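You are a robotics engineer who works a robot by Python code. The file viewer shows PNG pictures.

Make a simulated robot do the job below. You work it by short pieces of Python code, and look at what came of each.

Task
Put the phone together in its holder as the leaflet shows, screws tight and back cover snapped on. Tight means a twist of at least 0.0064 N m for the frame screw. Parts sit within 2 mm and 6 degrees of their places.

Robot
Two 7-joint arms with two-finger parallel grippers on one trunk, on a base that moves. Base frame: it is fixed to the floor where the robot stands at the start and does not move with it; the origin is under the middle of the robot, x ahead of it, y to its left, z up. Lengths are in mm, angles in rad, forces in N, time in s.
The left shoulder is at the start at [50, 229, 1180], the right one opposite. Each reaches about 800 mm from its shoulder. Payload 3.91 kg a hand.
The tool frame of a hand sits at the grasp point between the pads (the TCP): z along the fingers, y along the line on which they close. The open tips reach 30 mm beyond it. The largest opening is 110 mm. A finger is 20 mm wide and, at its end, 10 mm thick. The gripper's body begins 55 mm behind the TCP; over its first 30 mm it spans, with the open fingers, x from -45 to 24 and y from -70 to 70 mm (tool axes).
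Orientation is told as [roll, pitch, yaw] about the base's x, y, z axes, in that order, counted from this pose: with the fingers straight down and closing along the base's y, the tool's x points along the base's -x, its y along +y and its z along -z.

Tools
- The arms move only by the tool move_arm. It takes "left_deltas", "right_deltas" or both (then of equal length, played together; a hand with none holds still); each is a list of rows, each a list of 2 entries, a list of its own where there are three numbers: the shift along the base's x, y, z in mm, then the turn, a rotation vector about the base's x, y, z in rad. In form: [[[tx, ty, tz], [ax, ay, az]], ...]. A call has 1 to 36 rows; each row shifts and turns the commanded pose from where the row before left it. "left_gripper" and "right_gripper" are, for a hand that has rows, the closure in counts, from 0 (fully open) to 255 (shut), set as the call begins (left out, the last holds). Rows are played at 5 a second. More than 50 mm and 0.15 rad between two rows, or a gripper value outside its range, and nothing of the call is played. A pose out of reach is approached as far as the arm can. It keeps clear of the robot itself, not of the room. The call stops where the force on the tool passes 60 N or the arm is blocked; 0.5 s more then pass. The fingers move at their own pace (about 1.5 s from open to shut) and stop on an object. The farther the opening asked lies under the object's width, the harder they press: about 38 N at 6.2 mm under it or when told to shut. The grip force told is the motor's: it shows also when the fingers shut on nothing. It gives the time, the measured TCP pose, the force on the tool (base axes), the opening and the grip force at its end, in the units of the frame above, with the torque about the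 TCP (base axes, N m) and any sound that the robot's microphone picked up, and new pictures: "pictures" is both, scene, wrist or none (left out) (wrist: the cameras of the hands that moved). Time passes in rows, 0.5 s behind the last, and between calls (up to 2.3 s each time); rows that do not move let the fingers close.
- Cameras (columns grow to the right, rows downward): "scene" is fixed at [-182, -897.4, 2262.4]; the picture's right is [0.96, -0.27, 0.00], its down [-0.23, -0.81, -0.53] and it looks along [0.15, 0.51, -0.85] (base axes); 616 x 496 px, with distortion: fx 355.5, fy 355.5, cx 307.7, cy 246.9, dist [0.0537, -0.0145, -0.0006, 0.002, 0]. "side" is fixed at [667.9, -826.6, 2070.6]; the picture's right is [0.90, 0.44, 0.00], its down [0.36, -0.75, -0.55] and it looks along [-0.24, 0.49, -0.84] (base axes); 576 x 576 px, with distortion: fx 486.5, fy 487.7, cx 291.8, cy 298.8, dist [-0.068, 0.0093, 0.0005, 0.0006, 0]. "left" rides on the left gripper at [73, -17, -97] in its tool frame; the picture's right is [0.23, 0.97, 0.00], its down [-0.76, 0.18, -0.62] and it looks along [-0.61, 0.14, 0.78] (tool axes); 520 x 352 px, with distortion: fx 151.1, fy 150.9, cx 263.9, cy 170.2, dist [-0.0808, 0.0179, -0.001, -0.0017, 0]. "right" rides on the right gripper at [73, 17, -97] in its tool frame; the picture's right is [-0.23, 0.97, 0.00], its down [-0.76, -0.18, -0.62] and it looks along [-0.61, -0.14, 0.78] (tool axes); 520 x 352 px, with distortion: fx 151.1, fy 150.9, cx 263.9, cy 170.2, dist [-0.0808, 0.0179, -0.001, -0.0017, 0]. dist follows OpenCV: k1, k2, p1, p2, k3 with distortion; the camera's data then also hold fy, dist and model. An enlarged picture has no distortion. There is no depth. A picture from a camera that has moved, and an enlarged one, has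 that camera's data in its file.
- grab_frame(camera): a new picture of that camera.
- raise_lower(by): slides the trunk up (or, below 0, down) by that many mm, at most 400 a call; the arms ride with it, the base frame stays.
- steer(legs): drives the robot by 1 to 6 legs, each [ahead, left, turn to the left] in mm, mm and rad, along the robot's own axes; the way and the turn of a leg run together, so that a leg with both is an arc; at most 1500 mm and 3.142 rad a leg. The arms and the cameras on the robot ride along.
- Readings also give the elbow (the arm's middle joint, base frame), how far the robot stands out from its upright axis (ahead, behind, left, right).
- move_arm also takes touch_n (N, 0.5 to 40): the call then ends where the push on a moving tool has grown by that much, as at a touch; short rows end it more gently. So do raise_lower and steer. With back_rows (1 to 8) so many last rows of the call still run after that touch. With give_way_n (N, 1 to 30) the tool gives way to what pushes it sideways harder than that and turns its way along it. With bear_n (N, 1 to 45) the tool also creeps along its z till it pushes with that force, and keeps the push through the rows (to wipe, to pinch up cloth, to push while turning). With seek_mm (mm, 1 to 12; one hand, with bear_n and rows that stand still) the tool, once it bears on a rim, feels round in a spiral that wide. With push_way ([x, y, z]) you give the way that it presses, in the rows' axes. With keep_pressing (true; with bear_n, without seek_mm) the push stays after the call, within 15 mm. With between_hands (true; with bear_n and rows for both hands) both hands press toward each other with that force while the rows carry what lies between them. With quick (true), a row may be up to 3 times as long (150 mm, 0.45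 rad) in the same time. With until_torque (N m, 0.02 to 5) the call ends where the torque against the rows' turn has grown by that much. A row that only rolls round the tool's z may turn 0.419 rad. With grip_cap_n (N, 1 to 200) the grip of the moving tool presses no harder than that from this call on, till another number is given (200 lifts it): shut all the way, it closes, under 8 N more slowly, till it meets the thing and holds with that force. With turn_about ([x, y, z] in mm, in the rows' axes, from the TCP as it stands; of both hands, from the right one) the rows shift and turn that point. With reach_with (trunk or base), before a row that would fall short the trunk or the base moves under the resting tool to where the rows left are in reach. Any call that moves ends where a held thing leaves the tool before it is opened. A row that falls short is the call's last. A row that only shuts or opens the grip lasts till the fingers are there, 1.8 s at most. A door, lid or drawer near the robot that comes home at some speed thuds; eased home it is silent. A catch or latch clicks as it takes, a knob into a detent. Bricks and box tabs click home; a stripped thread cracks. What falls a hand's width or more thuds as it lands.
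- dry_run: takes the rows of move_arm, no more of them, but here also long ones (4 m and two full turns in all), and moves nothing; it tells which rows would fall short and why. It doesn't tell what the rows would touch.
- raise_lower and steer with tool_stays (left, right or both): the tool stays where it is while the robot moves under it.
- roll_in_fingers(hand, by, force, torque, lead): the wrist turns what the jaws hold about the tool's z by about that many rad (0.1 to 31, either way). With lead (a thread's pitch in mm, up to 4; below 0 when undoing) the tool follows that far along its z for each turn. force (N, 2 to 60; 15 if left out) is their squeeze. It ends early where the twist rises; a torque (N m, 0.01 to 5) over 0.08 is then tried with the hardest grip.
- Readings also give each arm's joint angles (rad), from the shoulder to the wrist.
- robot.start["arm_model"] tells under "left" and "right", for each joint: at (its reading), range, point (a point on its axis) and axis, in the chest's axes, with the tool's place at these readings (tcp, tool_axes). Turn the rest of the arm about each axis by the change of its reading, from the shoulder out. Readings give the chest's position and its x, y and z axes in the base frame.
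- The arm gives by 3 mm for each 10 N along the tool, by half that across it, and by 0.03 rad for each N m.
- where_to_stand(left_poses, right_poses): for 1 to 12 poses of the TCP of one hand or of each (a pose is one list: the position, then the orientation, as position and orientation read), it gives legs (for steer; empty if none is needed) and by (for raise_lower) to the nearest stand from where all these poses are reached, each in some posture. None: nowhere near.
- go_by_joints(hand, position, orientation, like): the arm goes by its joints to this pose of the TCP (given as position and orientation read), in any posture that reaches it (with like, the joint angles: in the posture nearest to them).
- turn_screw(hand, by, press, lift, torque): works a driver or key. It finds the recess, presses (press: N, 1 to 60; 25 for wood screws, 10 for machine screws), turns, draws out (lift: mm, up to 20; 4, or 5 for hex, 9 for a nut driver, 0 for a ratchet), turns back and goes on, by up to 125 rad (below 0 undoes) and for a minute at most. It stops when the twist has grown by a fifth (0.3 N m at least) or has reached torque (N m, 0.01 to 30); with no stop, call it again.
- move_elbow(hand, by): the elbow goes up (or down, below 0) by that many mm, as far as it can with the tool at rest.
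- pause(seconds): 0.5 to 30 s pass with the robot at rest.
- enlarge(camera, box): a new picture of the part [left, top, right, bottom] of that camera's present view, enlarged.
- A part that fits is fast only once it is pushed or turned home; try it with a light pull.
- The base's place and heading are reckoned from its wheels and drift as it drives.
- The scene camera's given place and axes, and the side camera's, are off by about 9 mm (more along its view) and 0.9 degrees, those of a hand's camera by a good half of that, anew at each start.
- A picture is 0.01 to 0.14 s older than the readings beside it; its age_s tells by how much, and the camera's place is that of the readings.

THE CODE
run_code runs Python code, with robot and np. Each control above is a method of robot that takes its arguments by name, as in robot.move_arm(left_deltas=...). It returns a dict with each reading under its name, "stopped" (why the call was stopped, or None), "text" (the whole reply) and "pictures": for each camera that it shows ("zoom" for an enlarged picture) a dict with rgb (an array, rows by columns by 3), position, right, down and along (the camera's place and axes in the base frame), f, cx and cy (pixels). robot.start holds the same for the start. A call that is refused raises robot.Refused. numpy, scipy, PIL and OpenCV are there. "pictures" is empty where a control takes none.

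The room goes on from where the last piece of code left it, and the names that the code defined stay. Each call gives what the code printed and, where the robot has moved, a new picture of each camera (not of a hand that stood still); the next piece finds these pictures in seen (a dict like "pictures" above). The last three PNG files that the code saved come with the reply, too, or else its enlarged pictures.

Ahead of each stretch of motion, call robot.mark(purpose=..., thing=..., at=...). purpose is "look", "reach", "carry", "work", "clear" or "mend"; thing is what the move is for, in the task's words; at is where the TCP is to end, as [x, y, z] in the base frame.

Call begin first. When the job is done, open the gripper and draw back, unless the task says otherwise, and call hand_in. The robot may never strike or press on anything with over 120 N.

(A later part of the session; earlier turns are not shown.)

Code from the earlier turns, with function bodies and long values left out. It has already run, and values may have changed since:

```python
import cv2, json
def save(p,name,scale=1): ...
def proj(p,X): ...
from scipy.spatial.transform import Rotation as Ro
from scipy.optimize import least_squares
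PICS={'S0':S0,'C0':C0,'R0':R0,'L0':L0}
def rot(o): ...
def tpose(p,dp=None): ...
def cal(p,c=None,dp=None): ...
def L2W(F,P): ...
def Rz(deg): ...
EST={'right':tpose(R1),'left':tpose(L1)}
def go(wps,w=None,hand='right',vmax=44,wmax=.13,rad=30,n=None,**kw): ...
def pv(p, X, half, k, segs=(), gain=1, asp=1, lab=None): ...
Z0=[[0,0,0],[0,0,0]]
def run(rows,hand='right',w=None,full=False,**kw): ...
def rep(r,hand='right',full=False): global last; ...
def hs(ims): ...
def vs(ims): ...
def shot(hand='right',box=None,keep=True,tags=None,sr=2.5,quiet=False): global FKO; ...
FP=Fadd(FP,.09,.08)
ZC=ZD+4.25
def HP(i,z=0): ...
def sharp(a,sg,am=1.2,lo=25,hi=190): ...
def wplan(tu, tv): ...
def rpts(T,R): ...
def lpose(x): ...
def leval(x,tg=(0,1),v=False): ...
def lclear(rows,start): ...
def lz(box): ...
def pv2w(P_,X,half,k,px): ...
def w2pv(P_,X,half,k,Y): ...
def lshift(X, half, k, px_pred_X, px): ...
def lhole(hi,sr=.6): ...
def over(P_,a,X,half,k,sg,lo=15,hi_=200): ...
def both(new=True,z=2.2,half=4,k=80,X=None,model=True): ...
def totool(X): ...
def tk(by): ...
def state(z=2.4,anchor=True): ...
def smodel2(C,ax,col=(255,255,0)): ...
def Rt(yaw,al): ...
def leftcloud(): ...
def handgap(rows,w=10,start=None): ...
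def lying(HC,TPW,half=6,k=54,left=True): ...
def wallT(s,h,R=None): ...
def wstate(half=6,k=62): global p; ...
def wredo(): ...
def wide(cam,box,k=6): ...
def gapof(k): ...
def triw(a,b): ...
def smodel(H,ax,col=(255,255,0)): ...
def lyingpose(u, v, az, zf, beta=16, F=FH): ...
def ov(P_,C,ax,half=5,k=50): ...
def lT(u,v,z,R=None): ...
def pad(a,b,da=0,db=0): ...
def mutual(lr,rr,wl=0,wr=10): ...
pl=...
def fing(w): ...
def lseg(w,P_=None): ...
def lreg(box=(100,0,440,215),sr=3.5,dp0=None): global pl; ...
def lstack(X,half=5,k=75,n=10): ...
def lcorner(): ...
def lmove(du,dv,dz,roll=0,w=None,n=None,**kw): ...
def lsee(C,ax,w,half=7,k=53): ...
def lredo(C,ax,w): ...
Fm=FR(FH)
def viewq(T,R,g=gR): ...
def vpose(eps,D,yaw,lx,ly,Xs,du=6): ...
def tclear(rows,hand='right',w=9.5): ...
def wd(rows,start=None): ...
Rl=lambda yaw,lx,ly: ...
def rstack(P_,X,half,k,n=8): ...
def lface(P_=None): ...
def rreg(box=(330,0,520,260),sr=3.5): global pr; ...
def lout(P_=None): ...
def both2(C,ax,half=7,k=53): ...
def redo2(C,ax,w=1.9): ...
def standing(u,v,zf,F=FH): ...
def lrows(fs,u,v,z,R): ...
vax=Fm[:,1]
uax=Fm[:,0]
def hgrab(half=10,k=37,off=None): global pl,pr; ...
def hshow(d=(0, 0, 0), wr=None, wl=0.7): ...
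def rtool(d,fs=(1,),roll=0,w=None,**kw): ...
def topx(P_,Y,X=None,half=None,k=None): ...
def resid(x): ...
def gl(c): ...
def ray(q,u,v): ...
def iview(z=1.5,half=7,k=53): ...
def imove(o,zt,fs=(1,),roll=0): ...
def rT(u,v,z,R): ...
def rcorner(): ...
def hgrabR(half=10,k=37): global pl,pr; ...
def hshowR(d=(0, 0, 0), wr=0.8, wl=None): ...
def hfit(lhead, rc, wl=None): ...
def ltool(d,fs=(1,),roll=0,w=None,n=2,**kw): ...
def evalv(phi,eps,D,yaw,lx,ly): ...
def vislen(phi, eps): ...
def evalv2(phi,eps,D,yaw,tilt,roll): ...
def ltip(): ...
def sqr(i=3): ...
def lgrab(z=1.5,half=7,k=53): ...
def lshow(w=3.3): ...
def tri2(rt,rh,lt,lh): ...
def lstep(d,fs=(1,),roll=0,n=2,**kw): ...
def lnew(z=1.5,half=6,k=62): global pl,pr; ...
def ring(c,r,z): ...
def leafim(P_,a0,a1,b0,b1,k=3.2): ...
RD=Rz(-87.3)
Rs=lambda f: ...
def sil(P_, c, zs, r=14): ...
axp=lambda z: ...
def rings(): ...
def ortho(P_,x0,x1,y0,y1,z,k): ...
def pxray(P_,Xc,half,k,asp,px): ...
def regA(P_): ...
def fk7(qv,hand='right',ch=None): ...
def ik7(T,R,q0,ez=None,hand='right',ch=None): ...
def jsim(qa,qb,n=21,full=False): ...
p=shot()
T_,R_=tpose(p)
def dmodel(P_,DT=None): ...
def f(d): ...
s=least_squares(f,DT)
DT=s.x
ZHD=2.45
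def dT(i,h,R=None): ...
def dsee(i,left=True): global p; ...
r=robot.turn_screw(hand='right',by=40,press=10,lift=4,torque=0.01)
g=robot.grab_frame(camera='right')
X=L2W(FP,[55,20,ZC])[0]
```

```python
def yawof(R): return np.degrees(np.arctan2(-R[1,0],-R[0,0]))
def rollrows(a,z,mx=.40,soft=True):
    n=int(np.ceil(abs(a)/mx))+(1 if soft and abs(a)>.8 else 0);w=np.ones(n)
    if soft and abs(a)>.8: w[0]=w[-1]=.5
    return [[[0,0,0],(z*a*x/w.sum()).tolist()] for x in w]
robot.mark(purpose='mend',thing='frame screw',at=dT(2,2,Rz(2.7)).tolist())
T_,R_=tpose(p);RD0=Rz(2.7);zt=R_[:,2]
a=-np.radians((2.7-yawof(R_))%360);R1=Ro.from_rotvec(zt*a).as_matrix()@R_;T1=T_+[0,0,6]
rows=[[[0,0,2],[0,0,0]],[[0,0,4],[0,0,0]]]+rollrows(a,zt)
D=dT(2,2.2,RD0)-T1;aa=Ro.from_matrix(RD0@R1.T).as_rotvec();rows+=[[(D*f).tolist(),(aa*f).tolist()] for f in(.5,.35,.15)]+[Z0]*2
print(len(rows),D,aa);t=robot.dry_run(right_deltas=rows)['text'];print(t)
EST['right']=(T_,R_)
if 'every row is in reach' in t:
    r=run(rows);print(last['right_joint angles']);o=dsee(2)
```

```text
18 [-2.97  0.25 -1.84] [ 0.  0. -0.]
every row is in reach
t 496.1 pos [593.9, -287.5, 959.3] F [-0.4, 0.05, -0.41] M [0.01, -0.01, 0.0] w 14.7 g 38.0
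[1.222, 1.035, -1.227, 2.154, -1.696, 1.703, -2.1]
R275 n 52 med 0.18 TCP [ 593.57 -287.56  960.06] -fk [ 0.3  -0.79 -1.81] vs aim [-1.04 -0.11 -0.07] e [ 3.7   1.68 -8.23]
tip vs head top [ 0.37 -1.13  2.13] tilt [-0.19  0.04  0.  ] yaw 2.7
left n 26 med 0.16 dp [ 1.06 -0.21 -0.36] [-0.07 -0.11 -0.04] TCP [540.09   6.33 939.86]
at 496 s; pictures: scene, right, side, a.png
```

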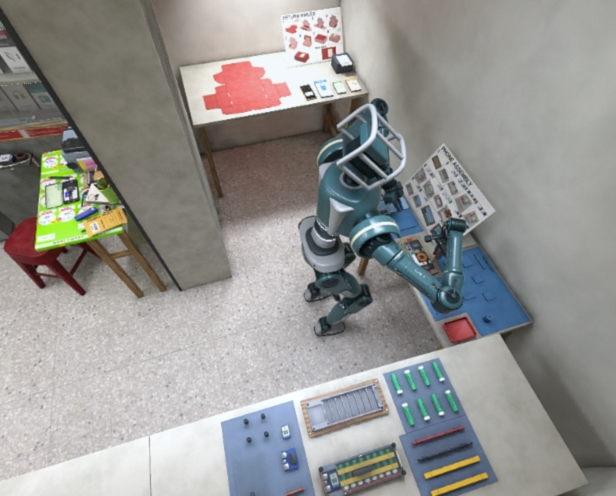

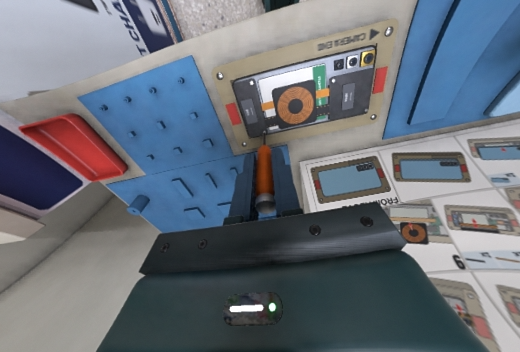

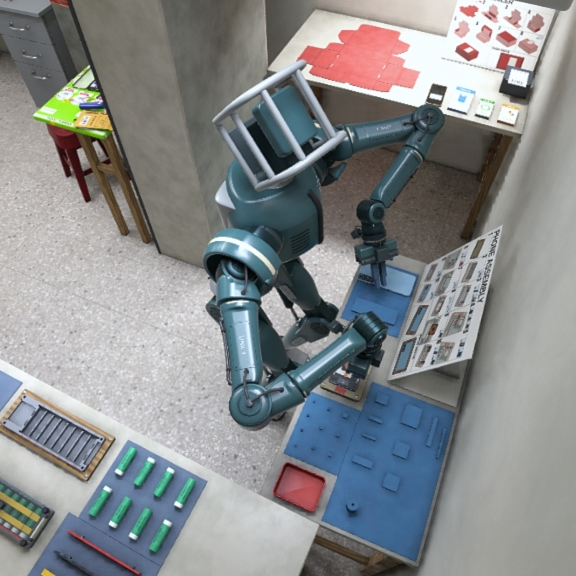

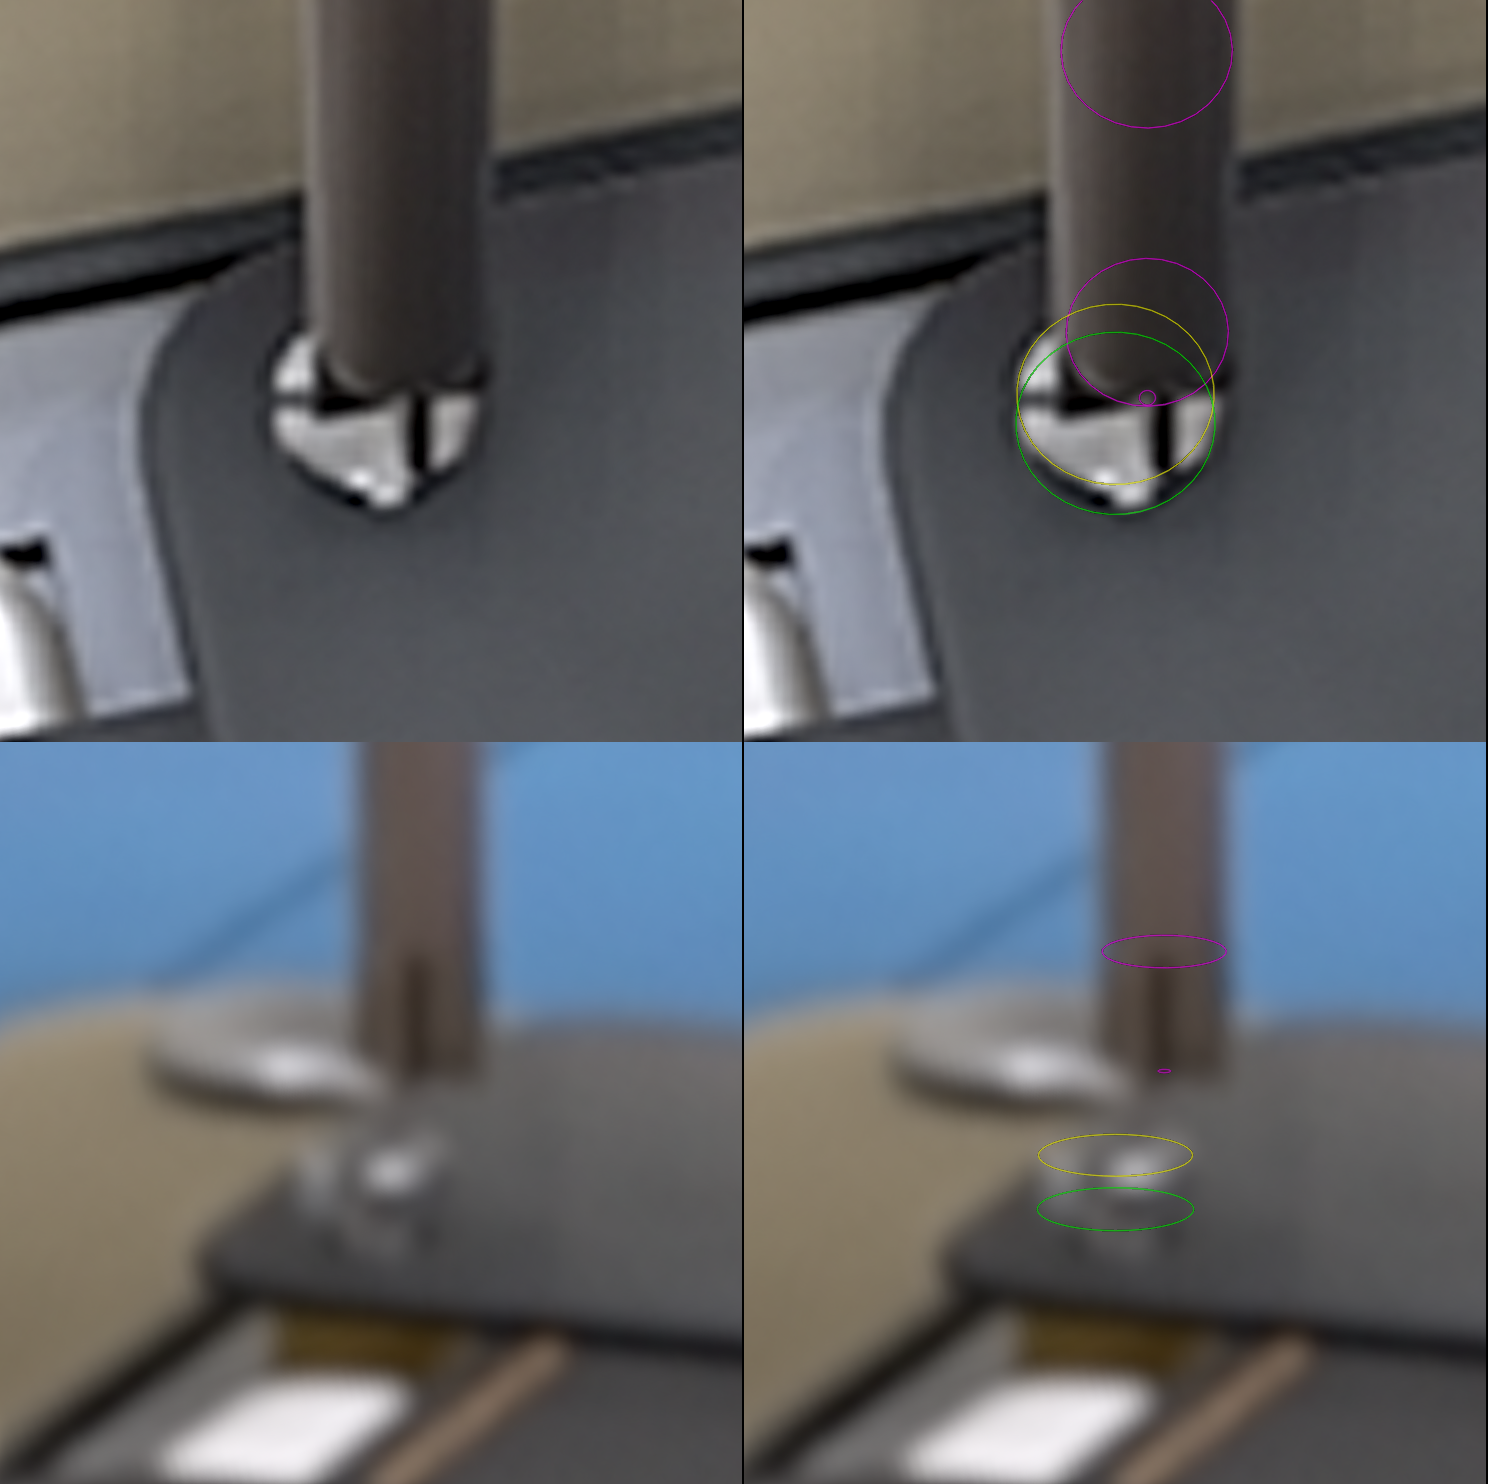

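```python
def topv(P_,X,half=3.2,k=70,img=None):
    s=(np.arange(int(2*half*k))-half*k+.5)/k;G=X+s[None,:,None]*uax-s[:,None,None]*vax
    uv=proj(cal(P_),G.reshape(-1,3)).reshape(len(s),len(s),2).astype(np.float32);return cv2.remap(P_['rgb'],uv[...,0],uv[...,1],cv2.INTER_CUBIC)
def topstack(P_,X,half=3.2,k=70,n=8):
    g=robot.grab_frame(camera='right')['pictures']['right'];g=dict(g,cam='right',Tp=P_['Tp'],TR=P_['TR'],dp=P_['dp']);u,v=proj(cal(g),X)[0];acc=[]
    for i in range(n):
        w=int(np.random.choice([65,78,87]));h=int(w*352/520);x0=int(np.clip(u-w/2+np.random.randint(-3,4),0,520-w));y0=int(np.clip(v-h/2+np.random.randint(-2,3),0,352-h))
        z=robot.enlarge(camera='right',box=[x0,y0,x0+w,y0+h])['pictures']['zoom'];acc.append(topv(dict(z,cam='right',Tp=P_['Tp'],TR=P_['TR'],dp=P_['dp']),X,half,k).astype(np.float32))
    return np.mean(acc,0)
print(uax,vax)
X=HP(2,2.4)
ims=[sharp(topv(PICS[k],X).astype(np.float32),10,.9,8,255).astype(np.uint8) for k in('R273','R274')]+[sharp(topstack(p,X),10,.9,8,255).astype(np.uint8)]
for im in ims: cv2.line(im,(224,0),(224,447),(255,0,0),1);cv2.line(im,(0,224),(447,224),(255,0,0),1)
save(hs(ims),'a.png')
```

```text
[ 0.05 -1.    0.  ] [1.   0.05 0.  ]
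at 496 s; pictures: a.png
```

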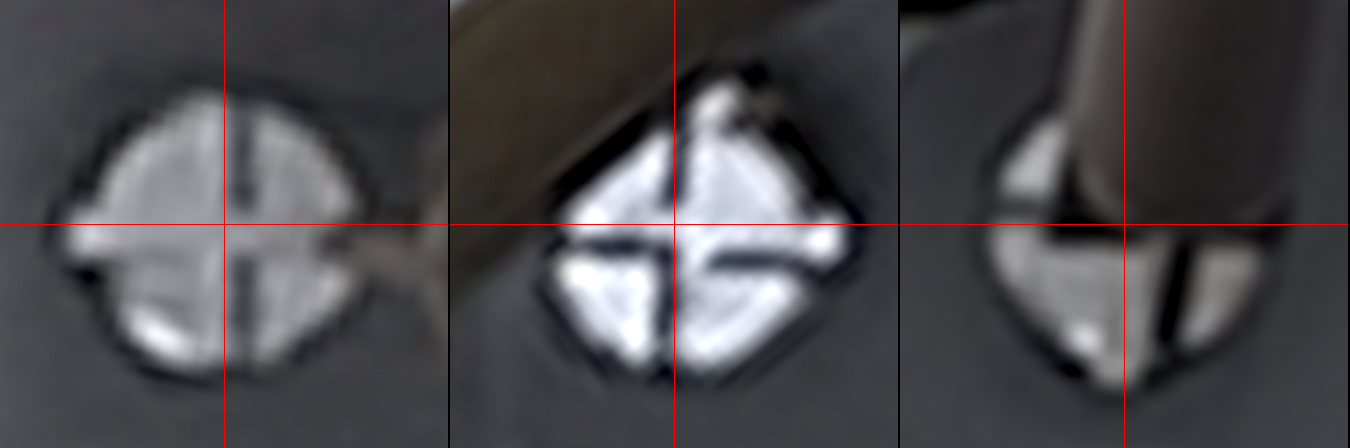

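```python
def dstep(d,roll=0,fs=(1,),n=2,**kw):
    # shift of the driver's tip in (u,v,z); roll in degrees about world z, round the tip
    T_,R_=np.array(last['right_position']),rot(last['right_orientation']);EST['right']=(T_,R_);a=np.radians(roll);Rn=Ro.from_rotvec([0,0,a]).as_matrix()
    D=Fm@np.array(d,float)+R_@DT-Rn@R_@DT
    return run([[(D*f).tolist(),[0,0,a*f]] for f in fs]+[Z0]*n,**kw)
def dlook(i,left=False,z=2.4):
    global p
    p=shot();T_,R_=tpose(p);o=Fm.T@(T_+R_@DT-HP(i,ZHD));print('tip vs head top',o,'tilt',np.degrees(Ro.from_matrix(R_@Rz(yawof(R_)).T).as_rotvec()).round(2),'yaw',yawof(R_).round(1))
    X=HP(i,z+.5);a=rstack(p,X,4,92,10);t=np.linspace(0,2*np.pi,41)
    sg=[(T_+(DT+np.array(x))@R_.T,(255,0,255)) for x in([[1.6,0,0],[-1.6,0,0]],[[0,1.6,0],[0,-1.6,0]])]+[(HP(i,z)+1.9*np.c_[np.cos(t),np.sin(t),0*t],(255,255,0))];ims=[over(p,a,X,4,92,sg,8,230)]
    if left: lreg(box=(100,80,250,190));ims.append(over(pl,lstack(X,6,61.4,10),X,6,61.4,sg,8,210))
    save(vs(ims),'a.png');return o
r=dstep([-.37,1.13,-1.1],-5,(.6,.4));o=dlook(2)
```

```text
t 497.0 pos [593.4, -287.5, 959.1] F [-0.42, -0.31, -0.07] M [0.01, -0.01, 0.0] w 14.7 g 37.4
R276 n 57 med 0.17 TCP [ 594.56 -287.37  958.76] -fk [ 0.13  0.16 -0.65] vs aim [-0.46 -0.22  0.56] e [ 3.57  1.52 -8.43]
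tip vs head top [ 0.14 -0.11  0.83] tilt [-0.19  0.05  0.  ] yaw -2.0
at 497 s; pictures: scene, right, side, a.png
```

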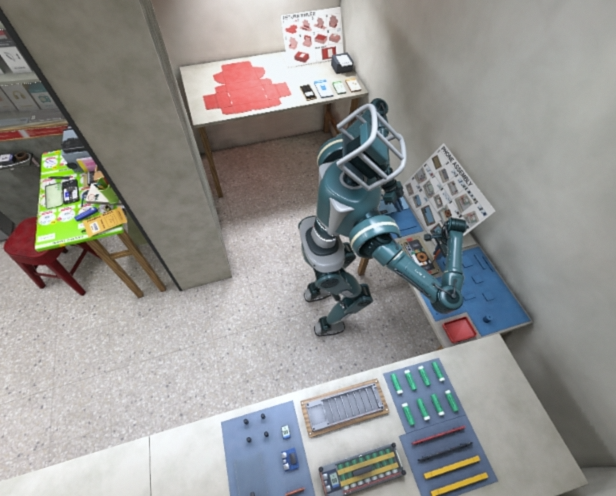

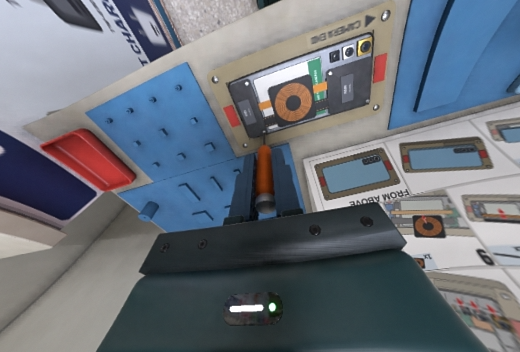

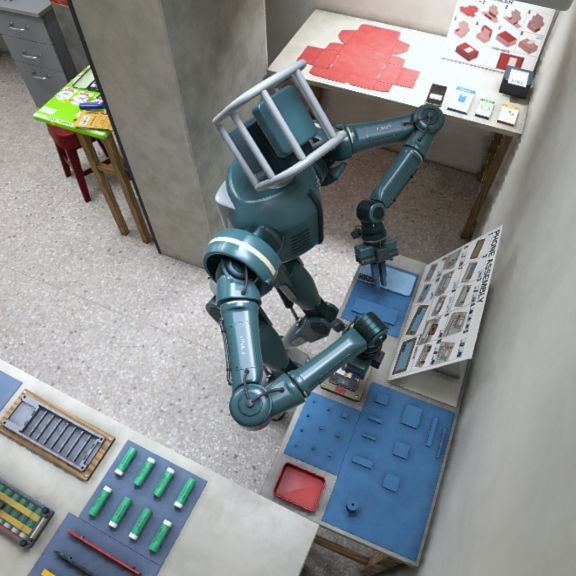

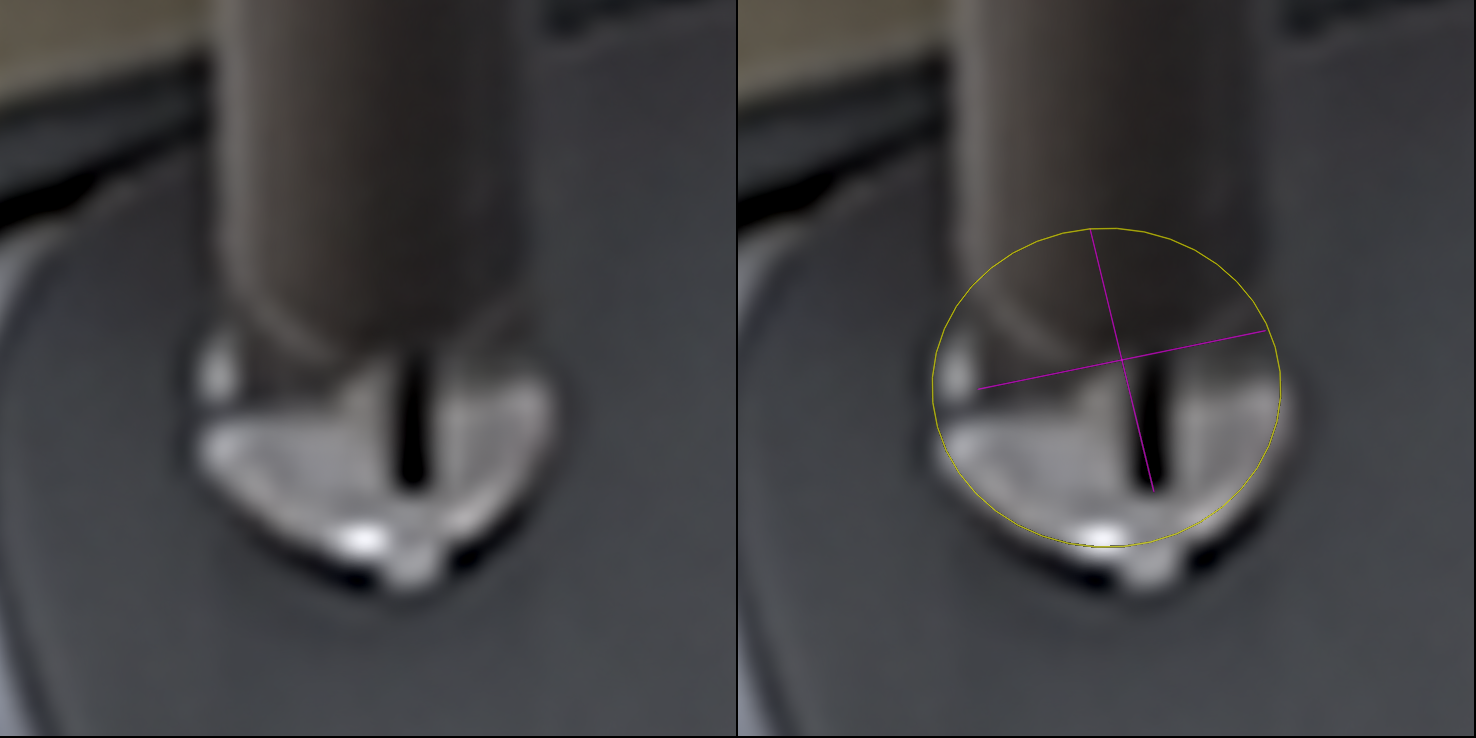

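```python
robot.mark(purpose='work',thing='frame screw',at=dT(2,-.9,RD0).tolist())
r=tk(-2.2);o=dlook(2,True)
```

```text
t 497.5 pos [594.5, -288.5, 957.0] F [-0.3, -0.5, 0.7] M [0.01, -0.01, 0.02] w 14.7 g 37.9
R277 n 55 med 0.17 TCP [ 594.44 -287.31  956.97] -fk [ 0.17 -0.01  1.62] vs aim [-0.58 -0.16  0.97] e [ 3.45  1.58 -8.02]
tip vs head top [ 0.04 -0.23 -0.96] tilt [-0.17  0.05  0.  ] yaw -2.0
left n 26 med 0.17 dp [ 0.18  0.44 -0.37] [-0.02 -0.04 -0.04] TCP [540.02   6.32 937.7 ]
at 498 s; pictures: scene, side, a.png
```

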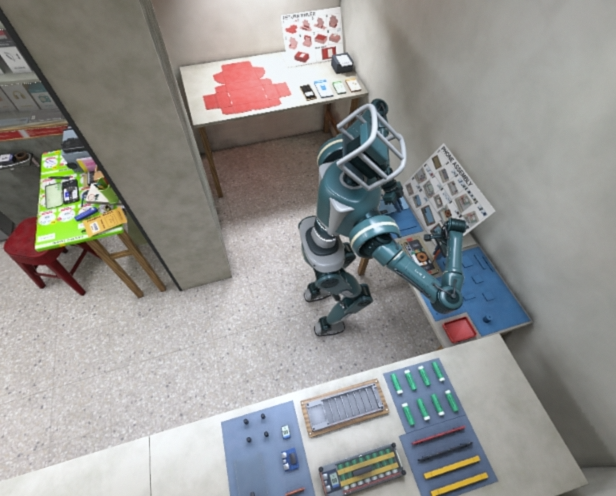

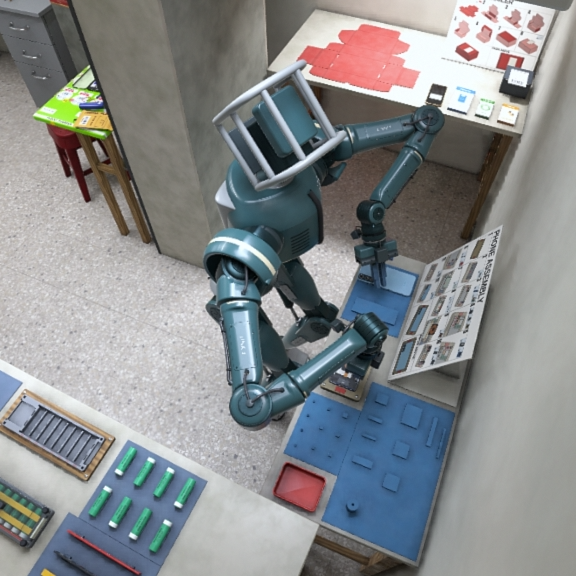

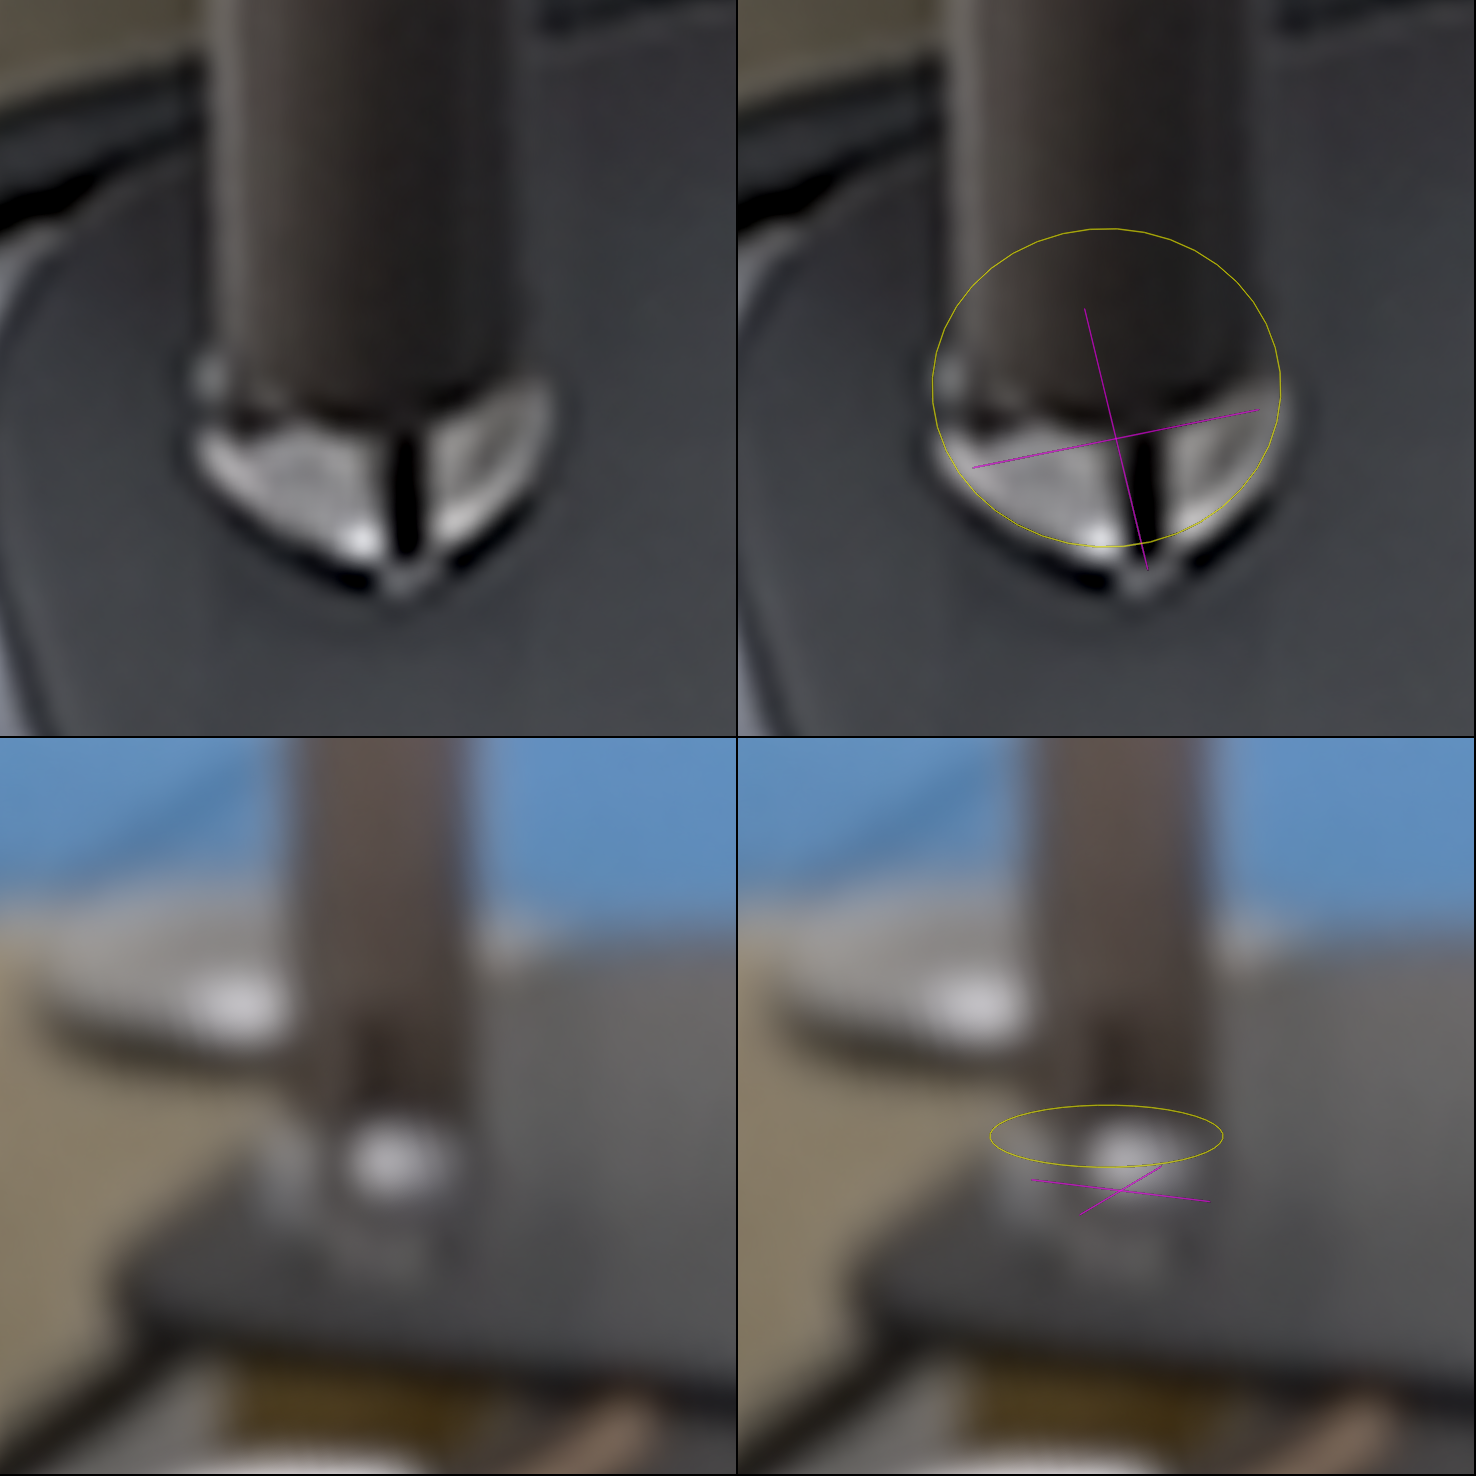

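```python
def stroke(a,step=.3,bear=4,ut=.02,about=True,**kw):
    T_,R_=np.array(last['right_position']),rot(last['right_orientation']);EST['right']=(T_,R_);z=R_[:,2]
    rows=rollrows(a,z,step)
    if about: kw['turn_about']=(R_@DT).tolist()
    if bear: kw['bear_n']=bear
    if ut: kw['until_torque']=ut
    r=robot.move_arm(right_deltas=rows,**kw);rep(r);EST['right']=(np.array(r['right_position']),rot(r['right_orientation']));print('j7',r['right_joint angles'][6],'rows',len(rows));return r
try: r=stroke(4.85)
except robot.Refused as e:
    print('refused',e);r=stroke(4.85,.145)
o=dlook(2,True)
```

```text
t 501.6 pos [594.7, -288.0, 956.7] F [-0.3, -0.1, 5.7] M [0.01, 0.04, -0.01] w 14.7 g 37.8
j7 2.815 rows 18
R278 n 29 med 0.15 TCP [ 594.73 -286.47  956.55] -fk [0.26 0.65 1.27] vs aim [ 0.03  1.53 -0.15] e [ 3.74  2.42 -8.45]
tip vs head top [ 0.16 -0.15 -1.38] tilt [-0.12  0.52 -0.  ] yaw 79.4
left n 26 med 0.17 dp [ 0.24  0.47 -0.34] [-0.02 -0.08 -0.04] TCP [539.94   6.44 937.97]
at 502 s; pictures: scene, right, side, a.png
```

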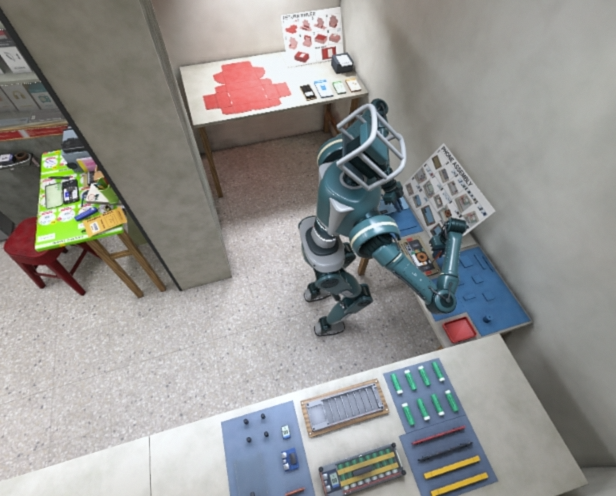

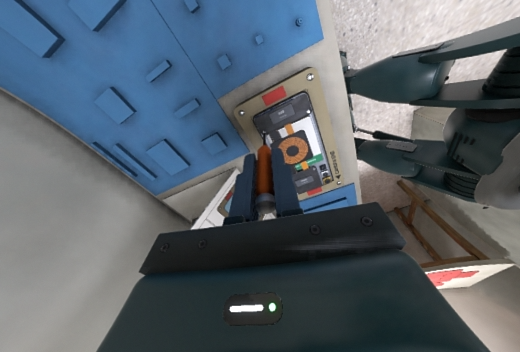

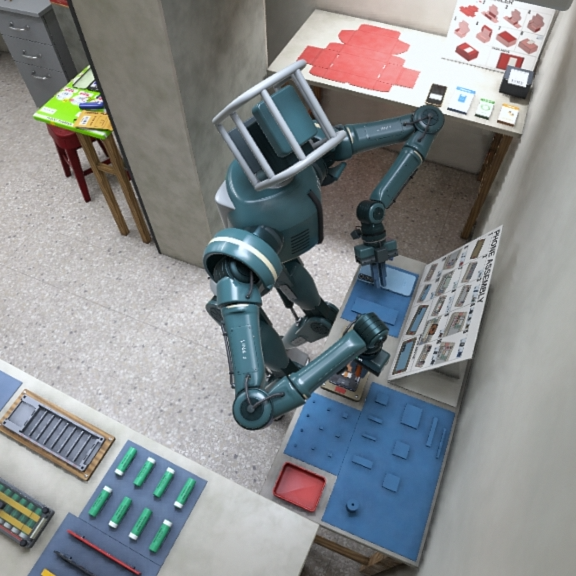

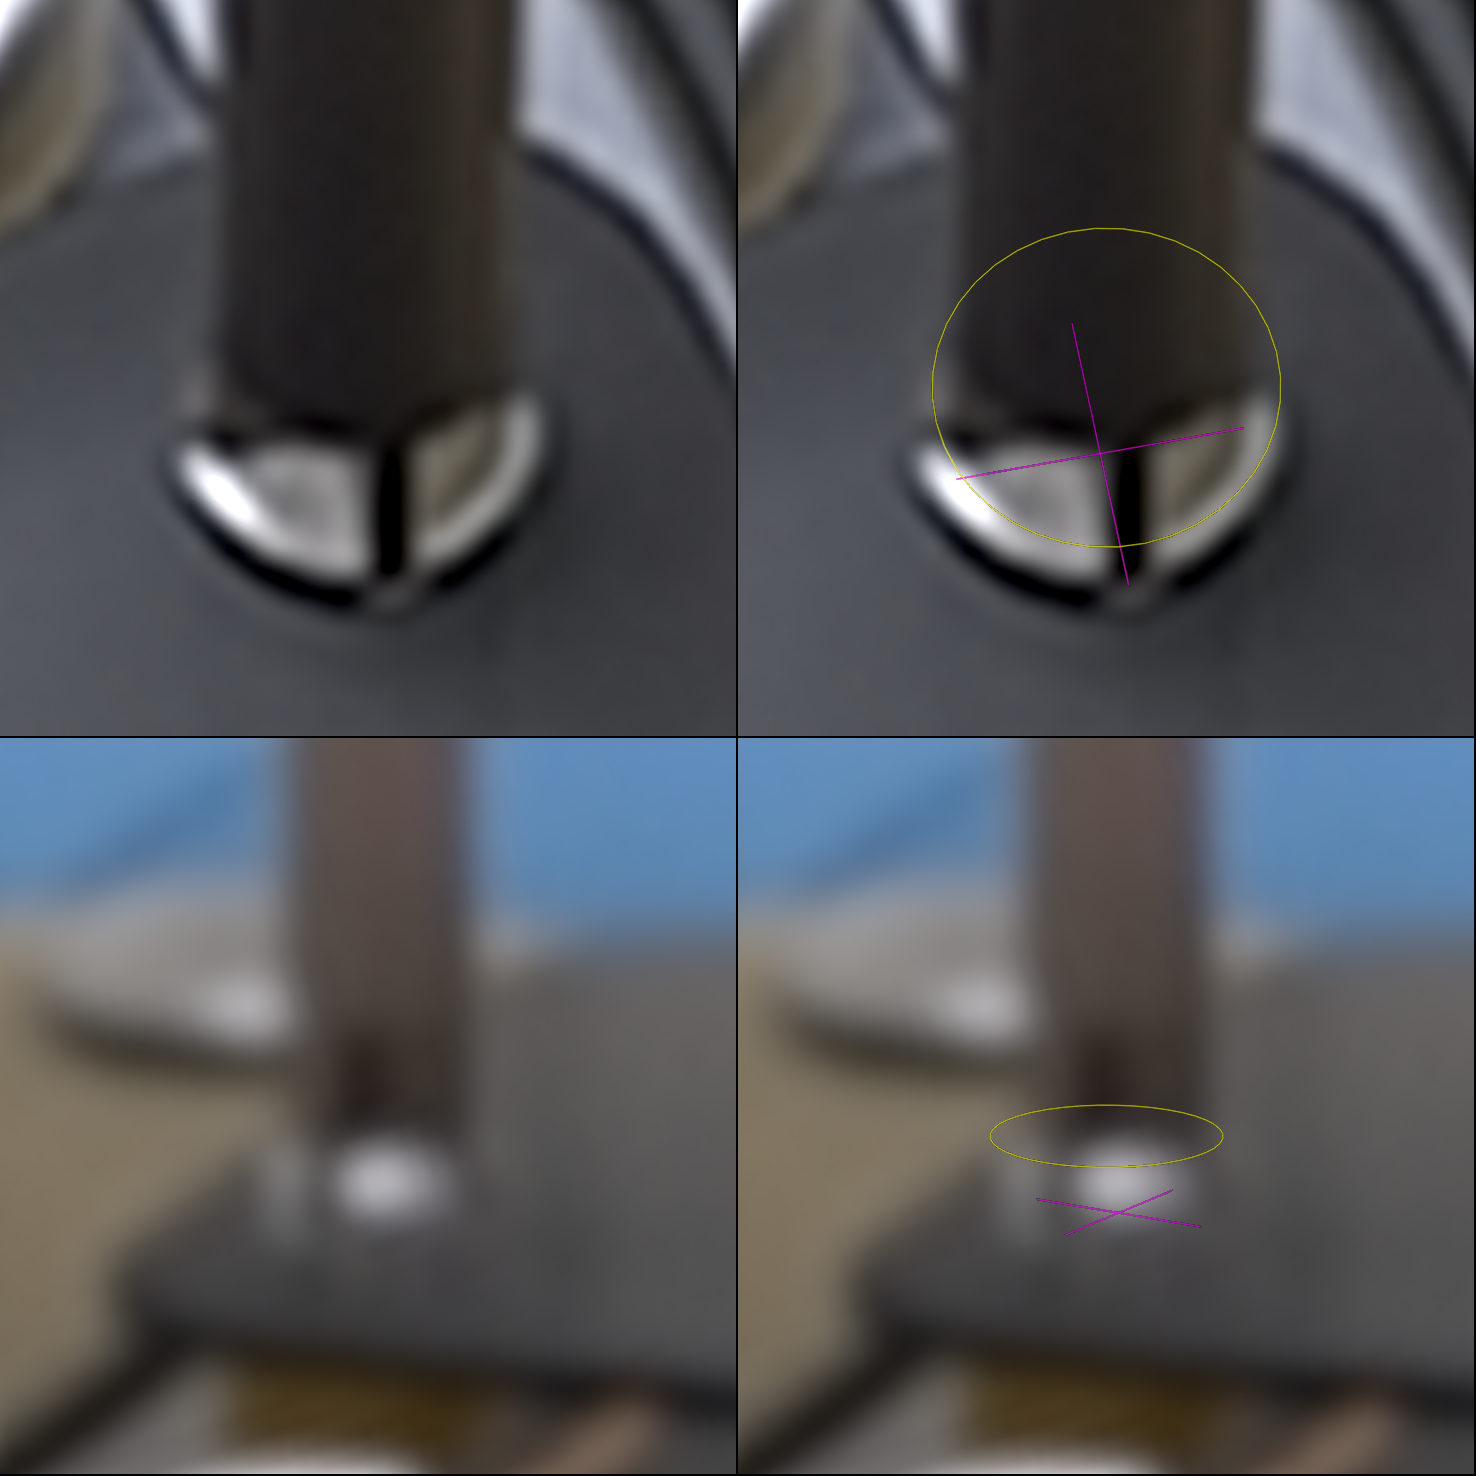

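```python
def windback(a=1.5*np.pi,lift=2.6,d=(0,0),down=0,n=2,level=True):
    T_,R_=np.array(last['right_position']),rot(last['right_orientation']);Rm_=tpose(p)[1]
    lv=Ro.from_matrix(Rz(yawof(Rm_))@Rm_.T).as_rotvec() if level else np.zeros(3);z=Ro.from_rotvec(lv).as_matrix()@R_[:,2]
    rows=[[[0,0,lift*.5],[0,0,0]],[(Fm@[d[0],d[1],lift*.5]).tolist(),lv.tolist()]]+rollrows(-a,z,.41)
    if down: rows+=[[[0,0,-down],[0,0,0]]]
    r=robot.move_arm(right_deltas=rows+[Z0]*n,turn_about=(R_@DT).tolist());rep(r);EST['right']=(np.array(r['right_position']),rot(r['right_orientation']));print('j7',r['right_joint angles'][6]);return r
r=windback(lift=3.0);o=dlook(2,False,2.0)
```

```text
t 505.2 pos [593.3, -286.8, 957.4] F [-0.14, 0.02, -0.04] M [-0.01, -0.01, 0.02] w 14.7 g 37.9
j7 -1.881
R279 n 46 med 0.20 TCP [ 594.15 -286.51  957.72] -fk [-0.54 -0.26 -0.21] vs aim [0.85 0.29 0.32] e [ 3.16  2.38 -7.27]
tip vs head top [-0.44 -0.5  -0.21] tilt [-0.44  0.07 -0.  ] yaw -10.1
at 505 s; pictures: scene, right, side, a.png
```

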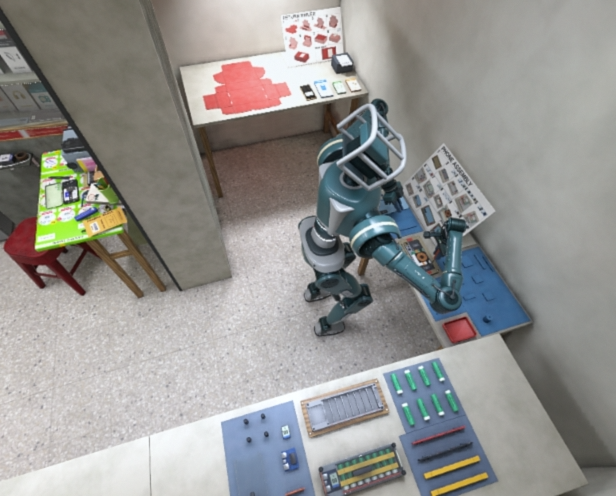

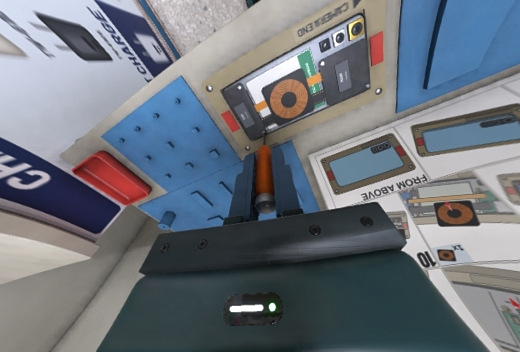

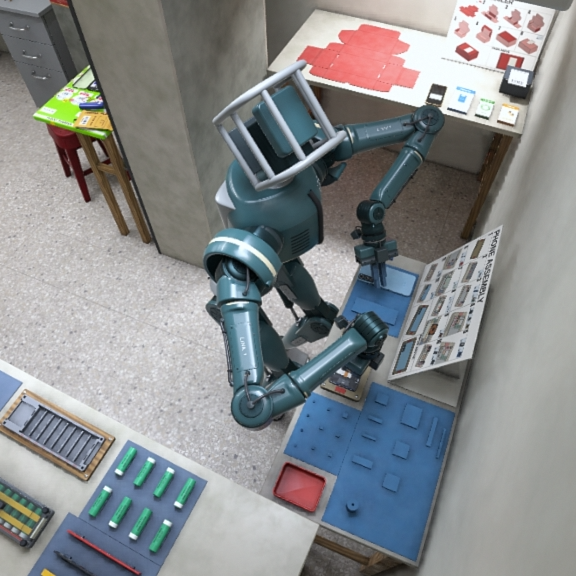

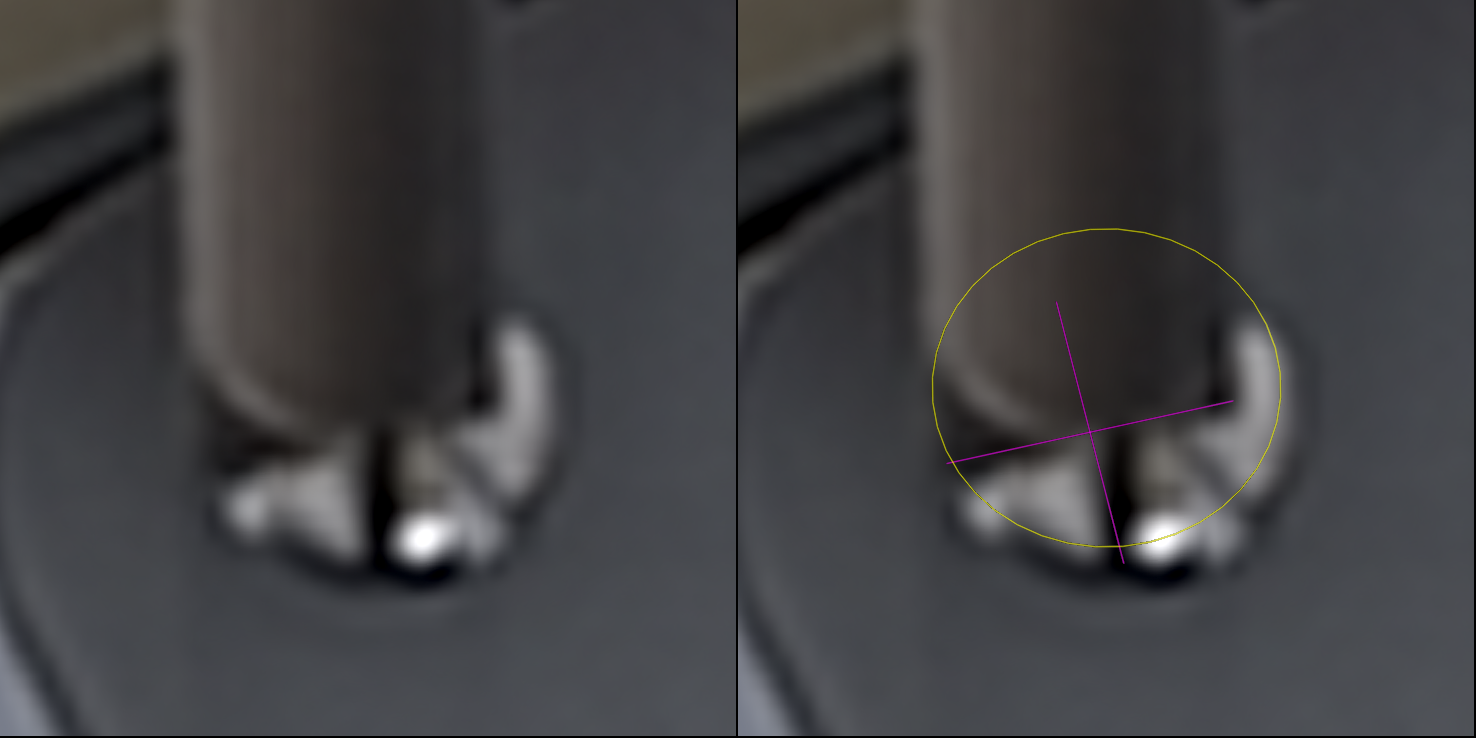

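```python
def stroke(a,step=.3,bear=4,ut=.02,d=None,pre=0,**kw):
    T_,R_=np.array(last['right_position']),rot(last['right_orientation']);EST['right']=(T_,R_);z=R_[:,2]
    rows=([] if d is None else [[(Fm@np.array(d,float)).tolist(),[0,0,0]]])+[Z0]*pre+rollrows(a,z,step)
    kw['turn_about']=(R_@DT).tolist()
    if bear: kw['bear_n']=bear
    if ut: kw['until_torque']=ut
    r=robot.move_arm(right_deltas=rows,**kw);rep(r);EST['right']=(np.array(r['right_position']),rot(r['right_orientation']));print('j7',r['right_joint angles'][6],'rows',len(rows));return r
r=stroke(4.7,bear=6,d=(.44,.5,0),pre=1);o=dlook(2,True,1.9)
```

```text
t 509.6 pos [592.8, -286.7, 957.0] F [-1.4, -1.5, 4.0] M [-0.02, 0.04, 0.02] w 14.7 g 38.2
j7 2.791 rows 19
R280 n 29 med 0.24 TCP [ 593.67 -286.06  957.22] -fk [ 0.   -0.21  0.05] vs aim [0.87 0.64 0.22] e [ 2.68  2.84 -7.78]
tip vs head top [ 0.31 -0.62 -0.71] tilt [-0.47  0.17 -0.  ] yaw 80.7
left n 26 med 0.17 dp [ 0.25  0.53 -0.33] [-0.02 -0.07 -0.04] TCP [539.99   6.4  937.87]
at 510 s; pictures: scene, right, side, a.png
```

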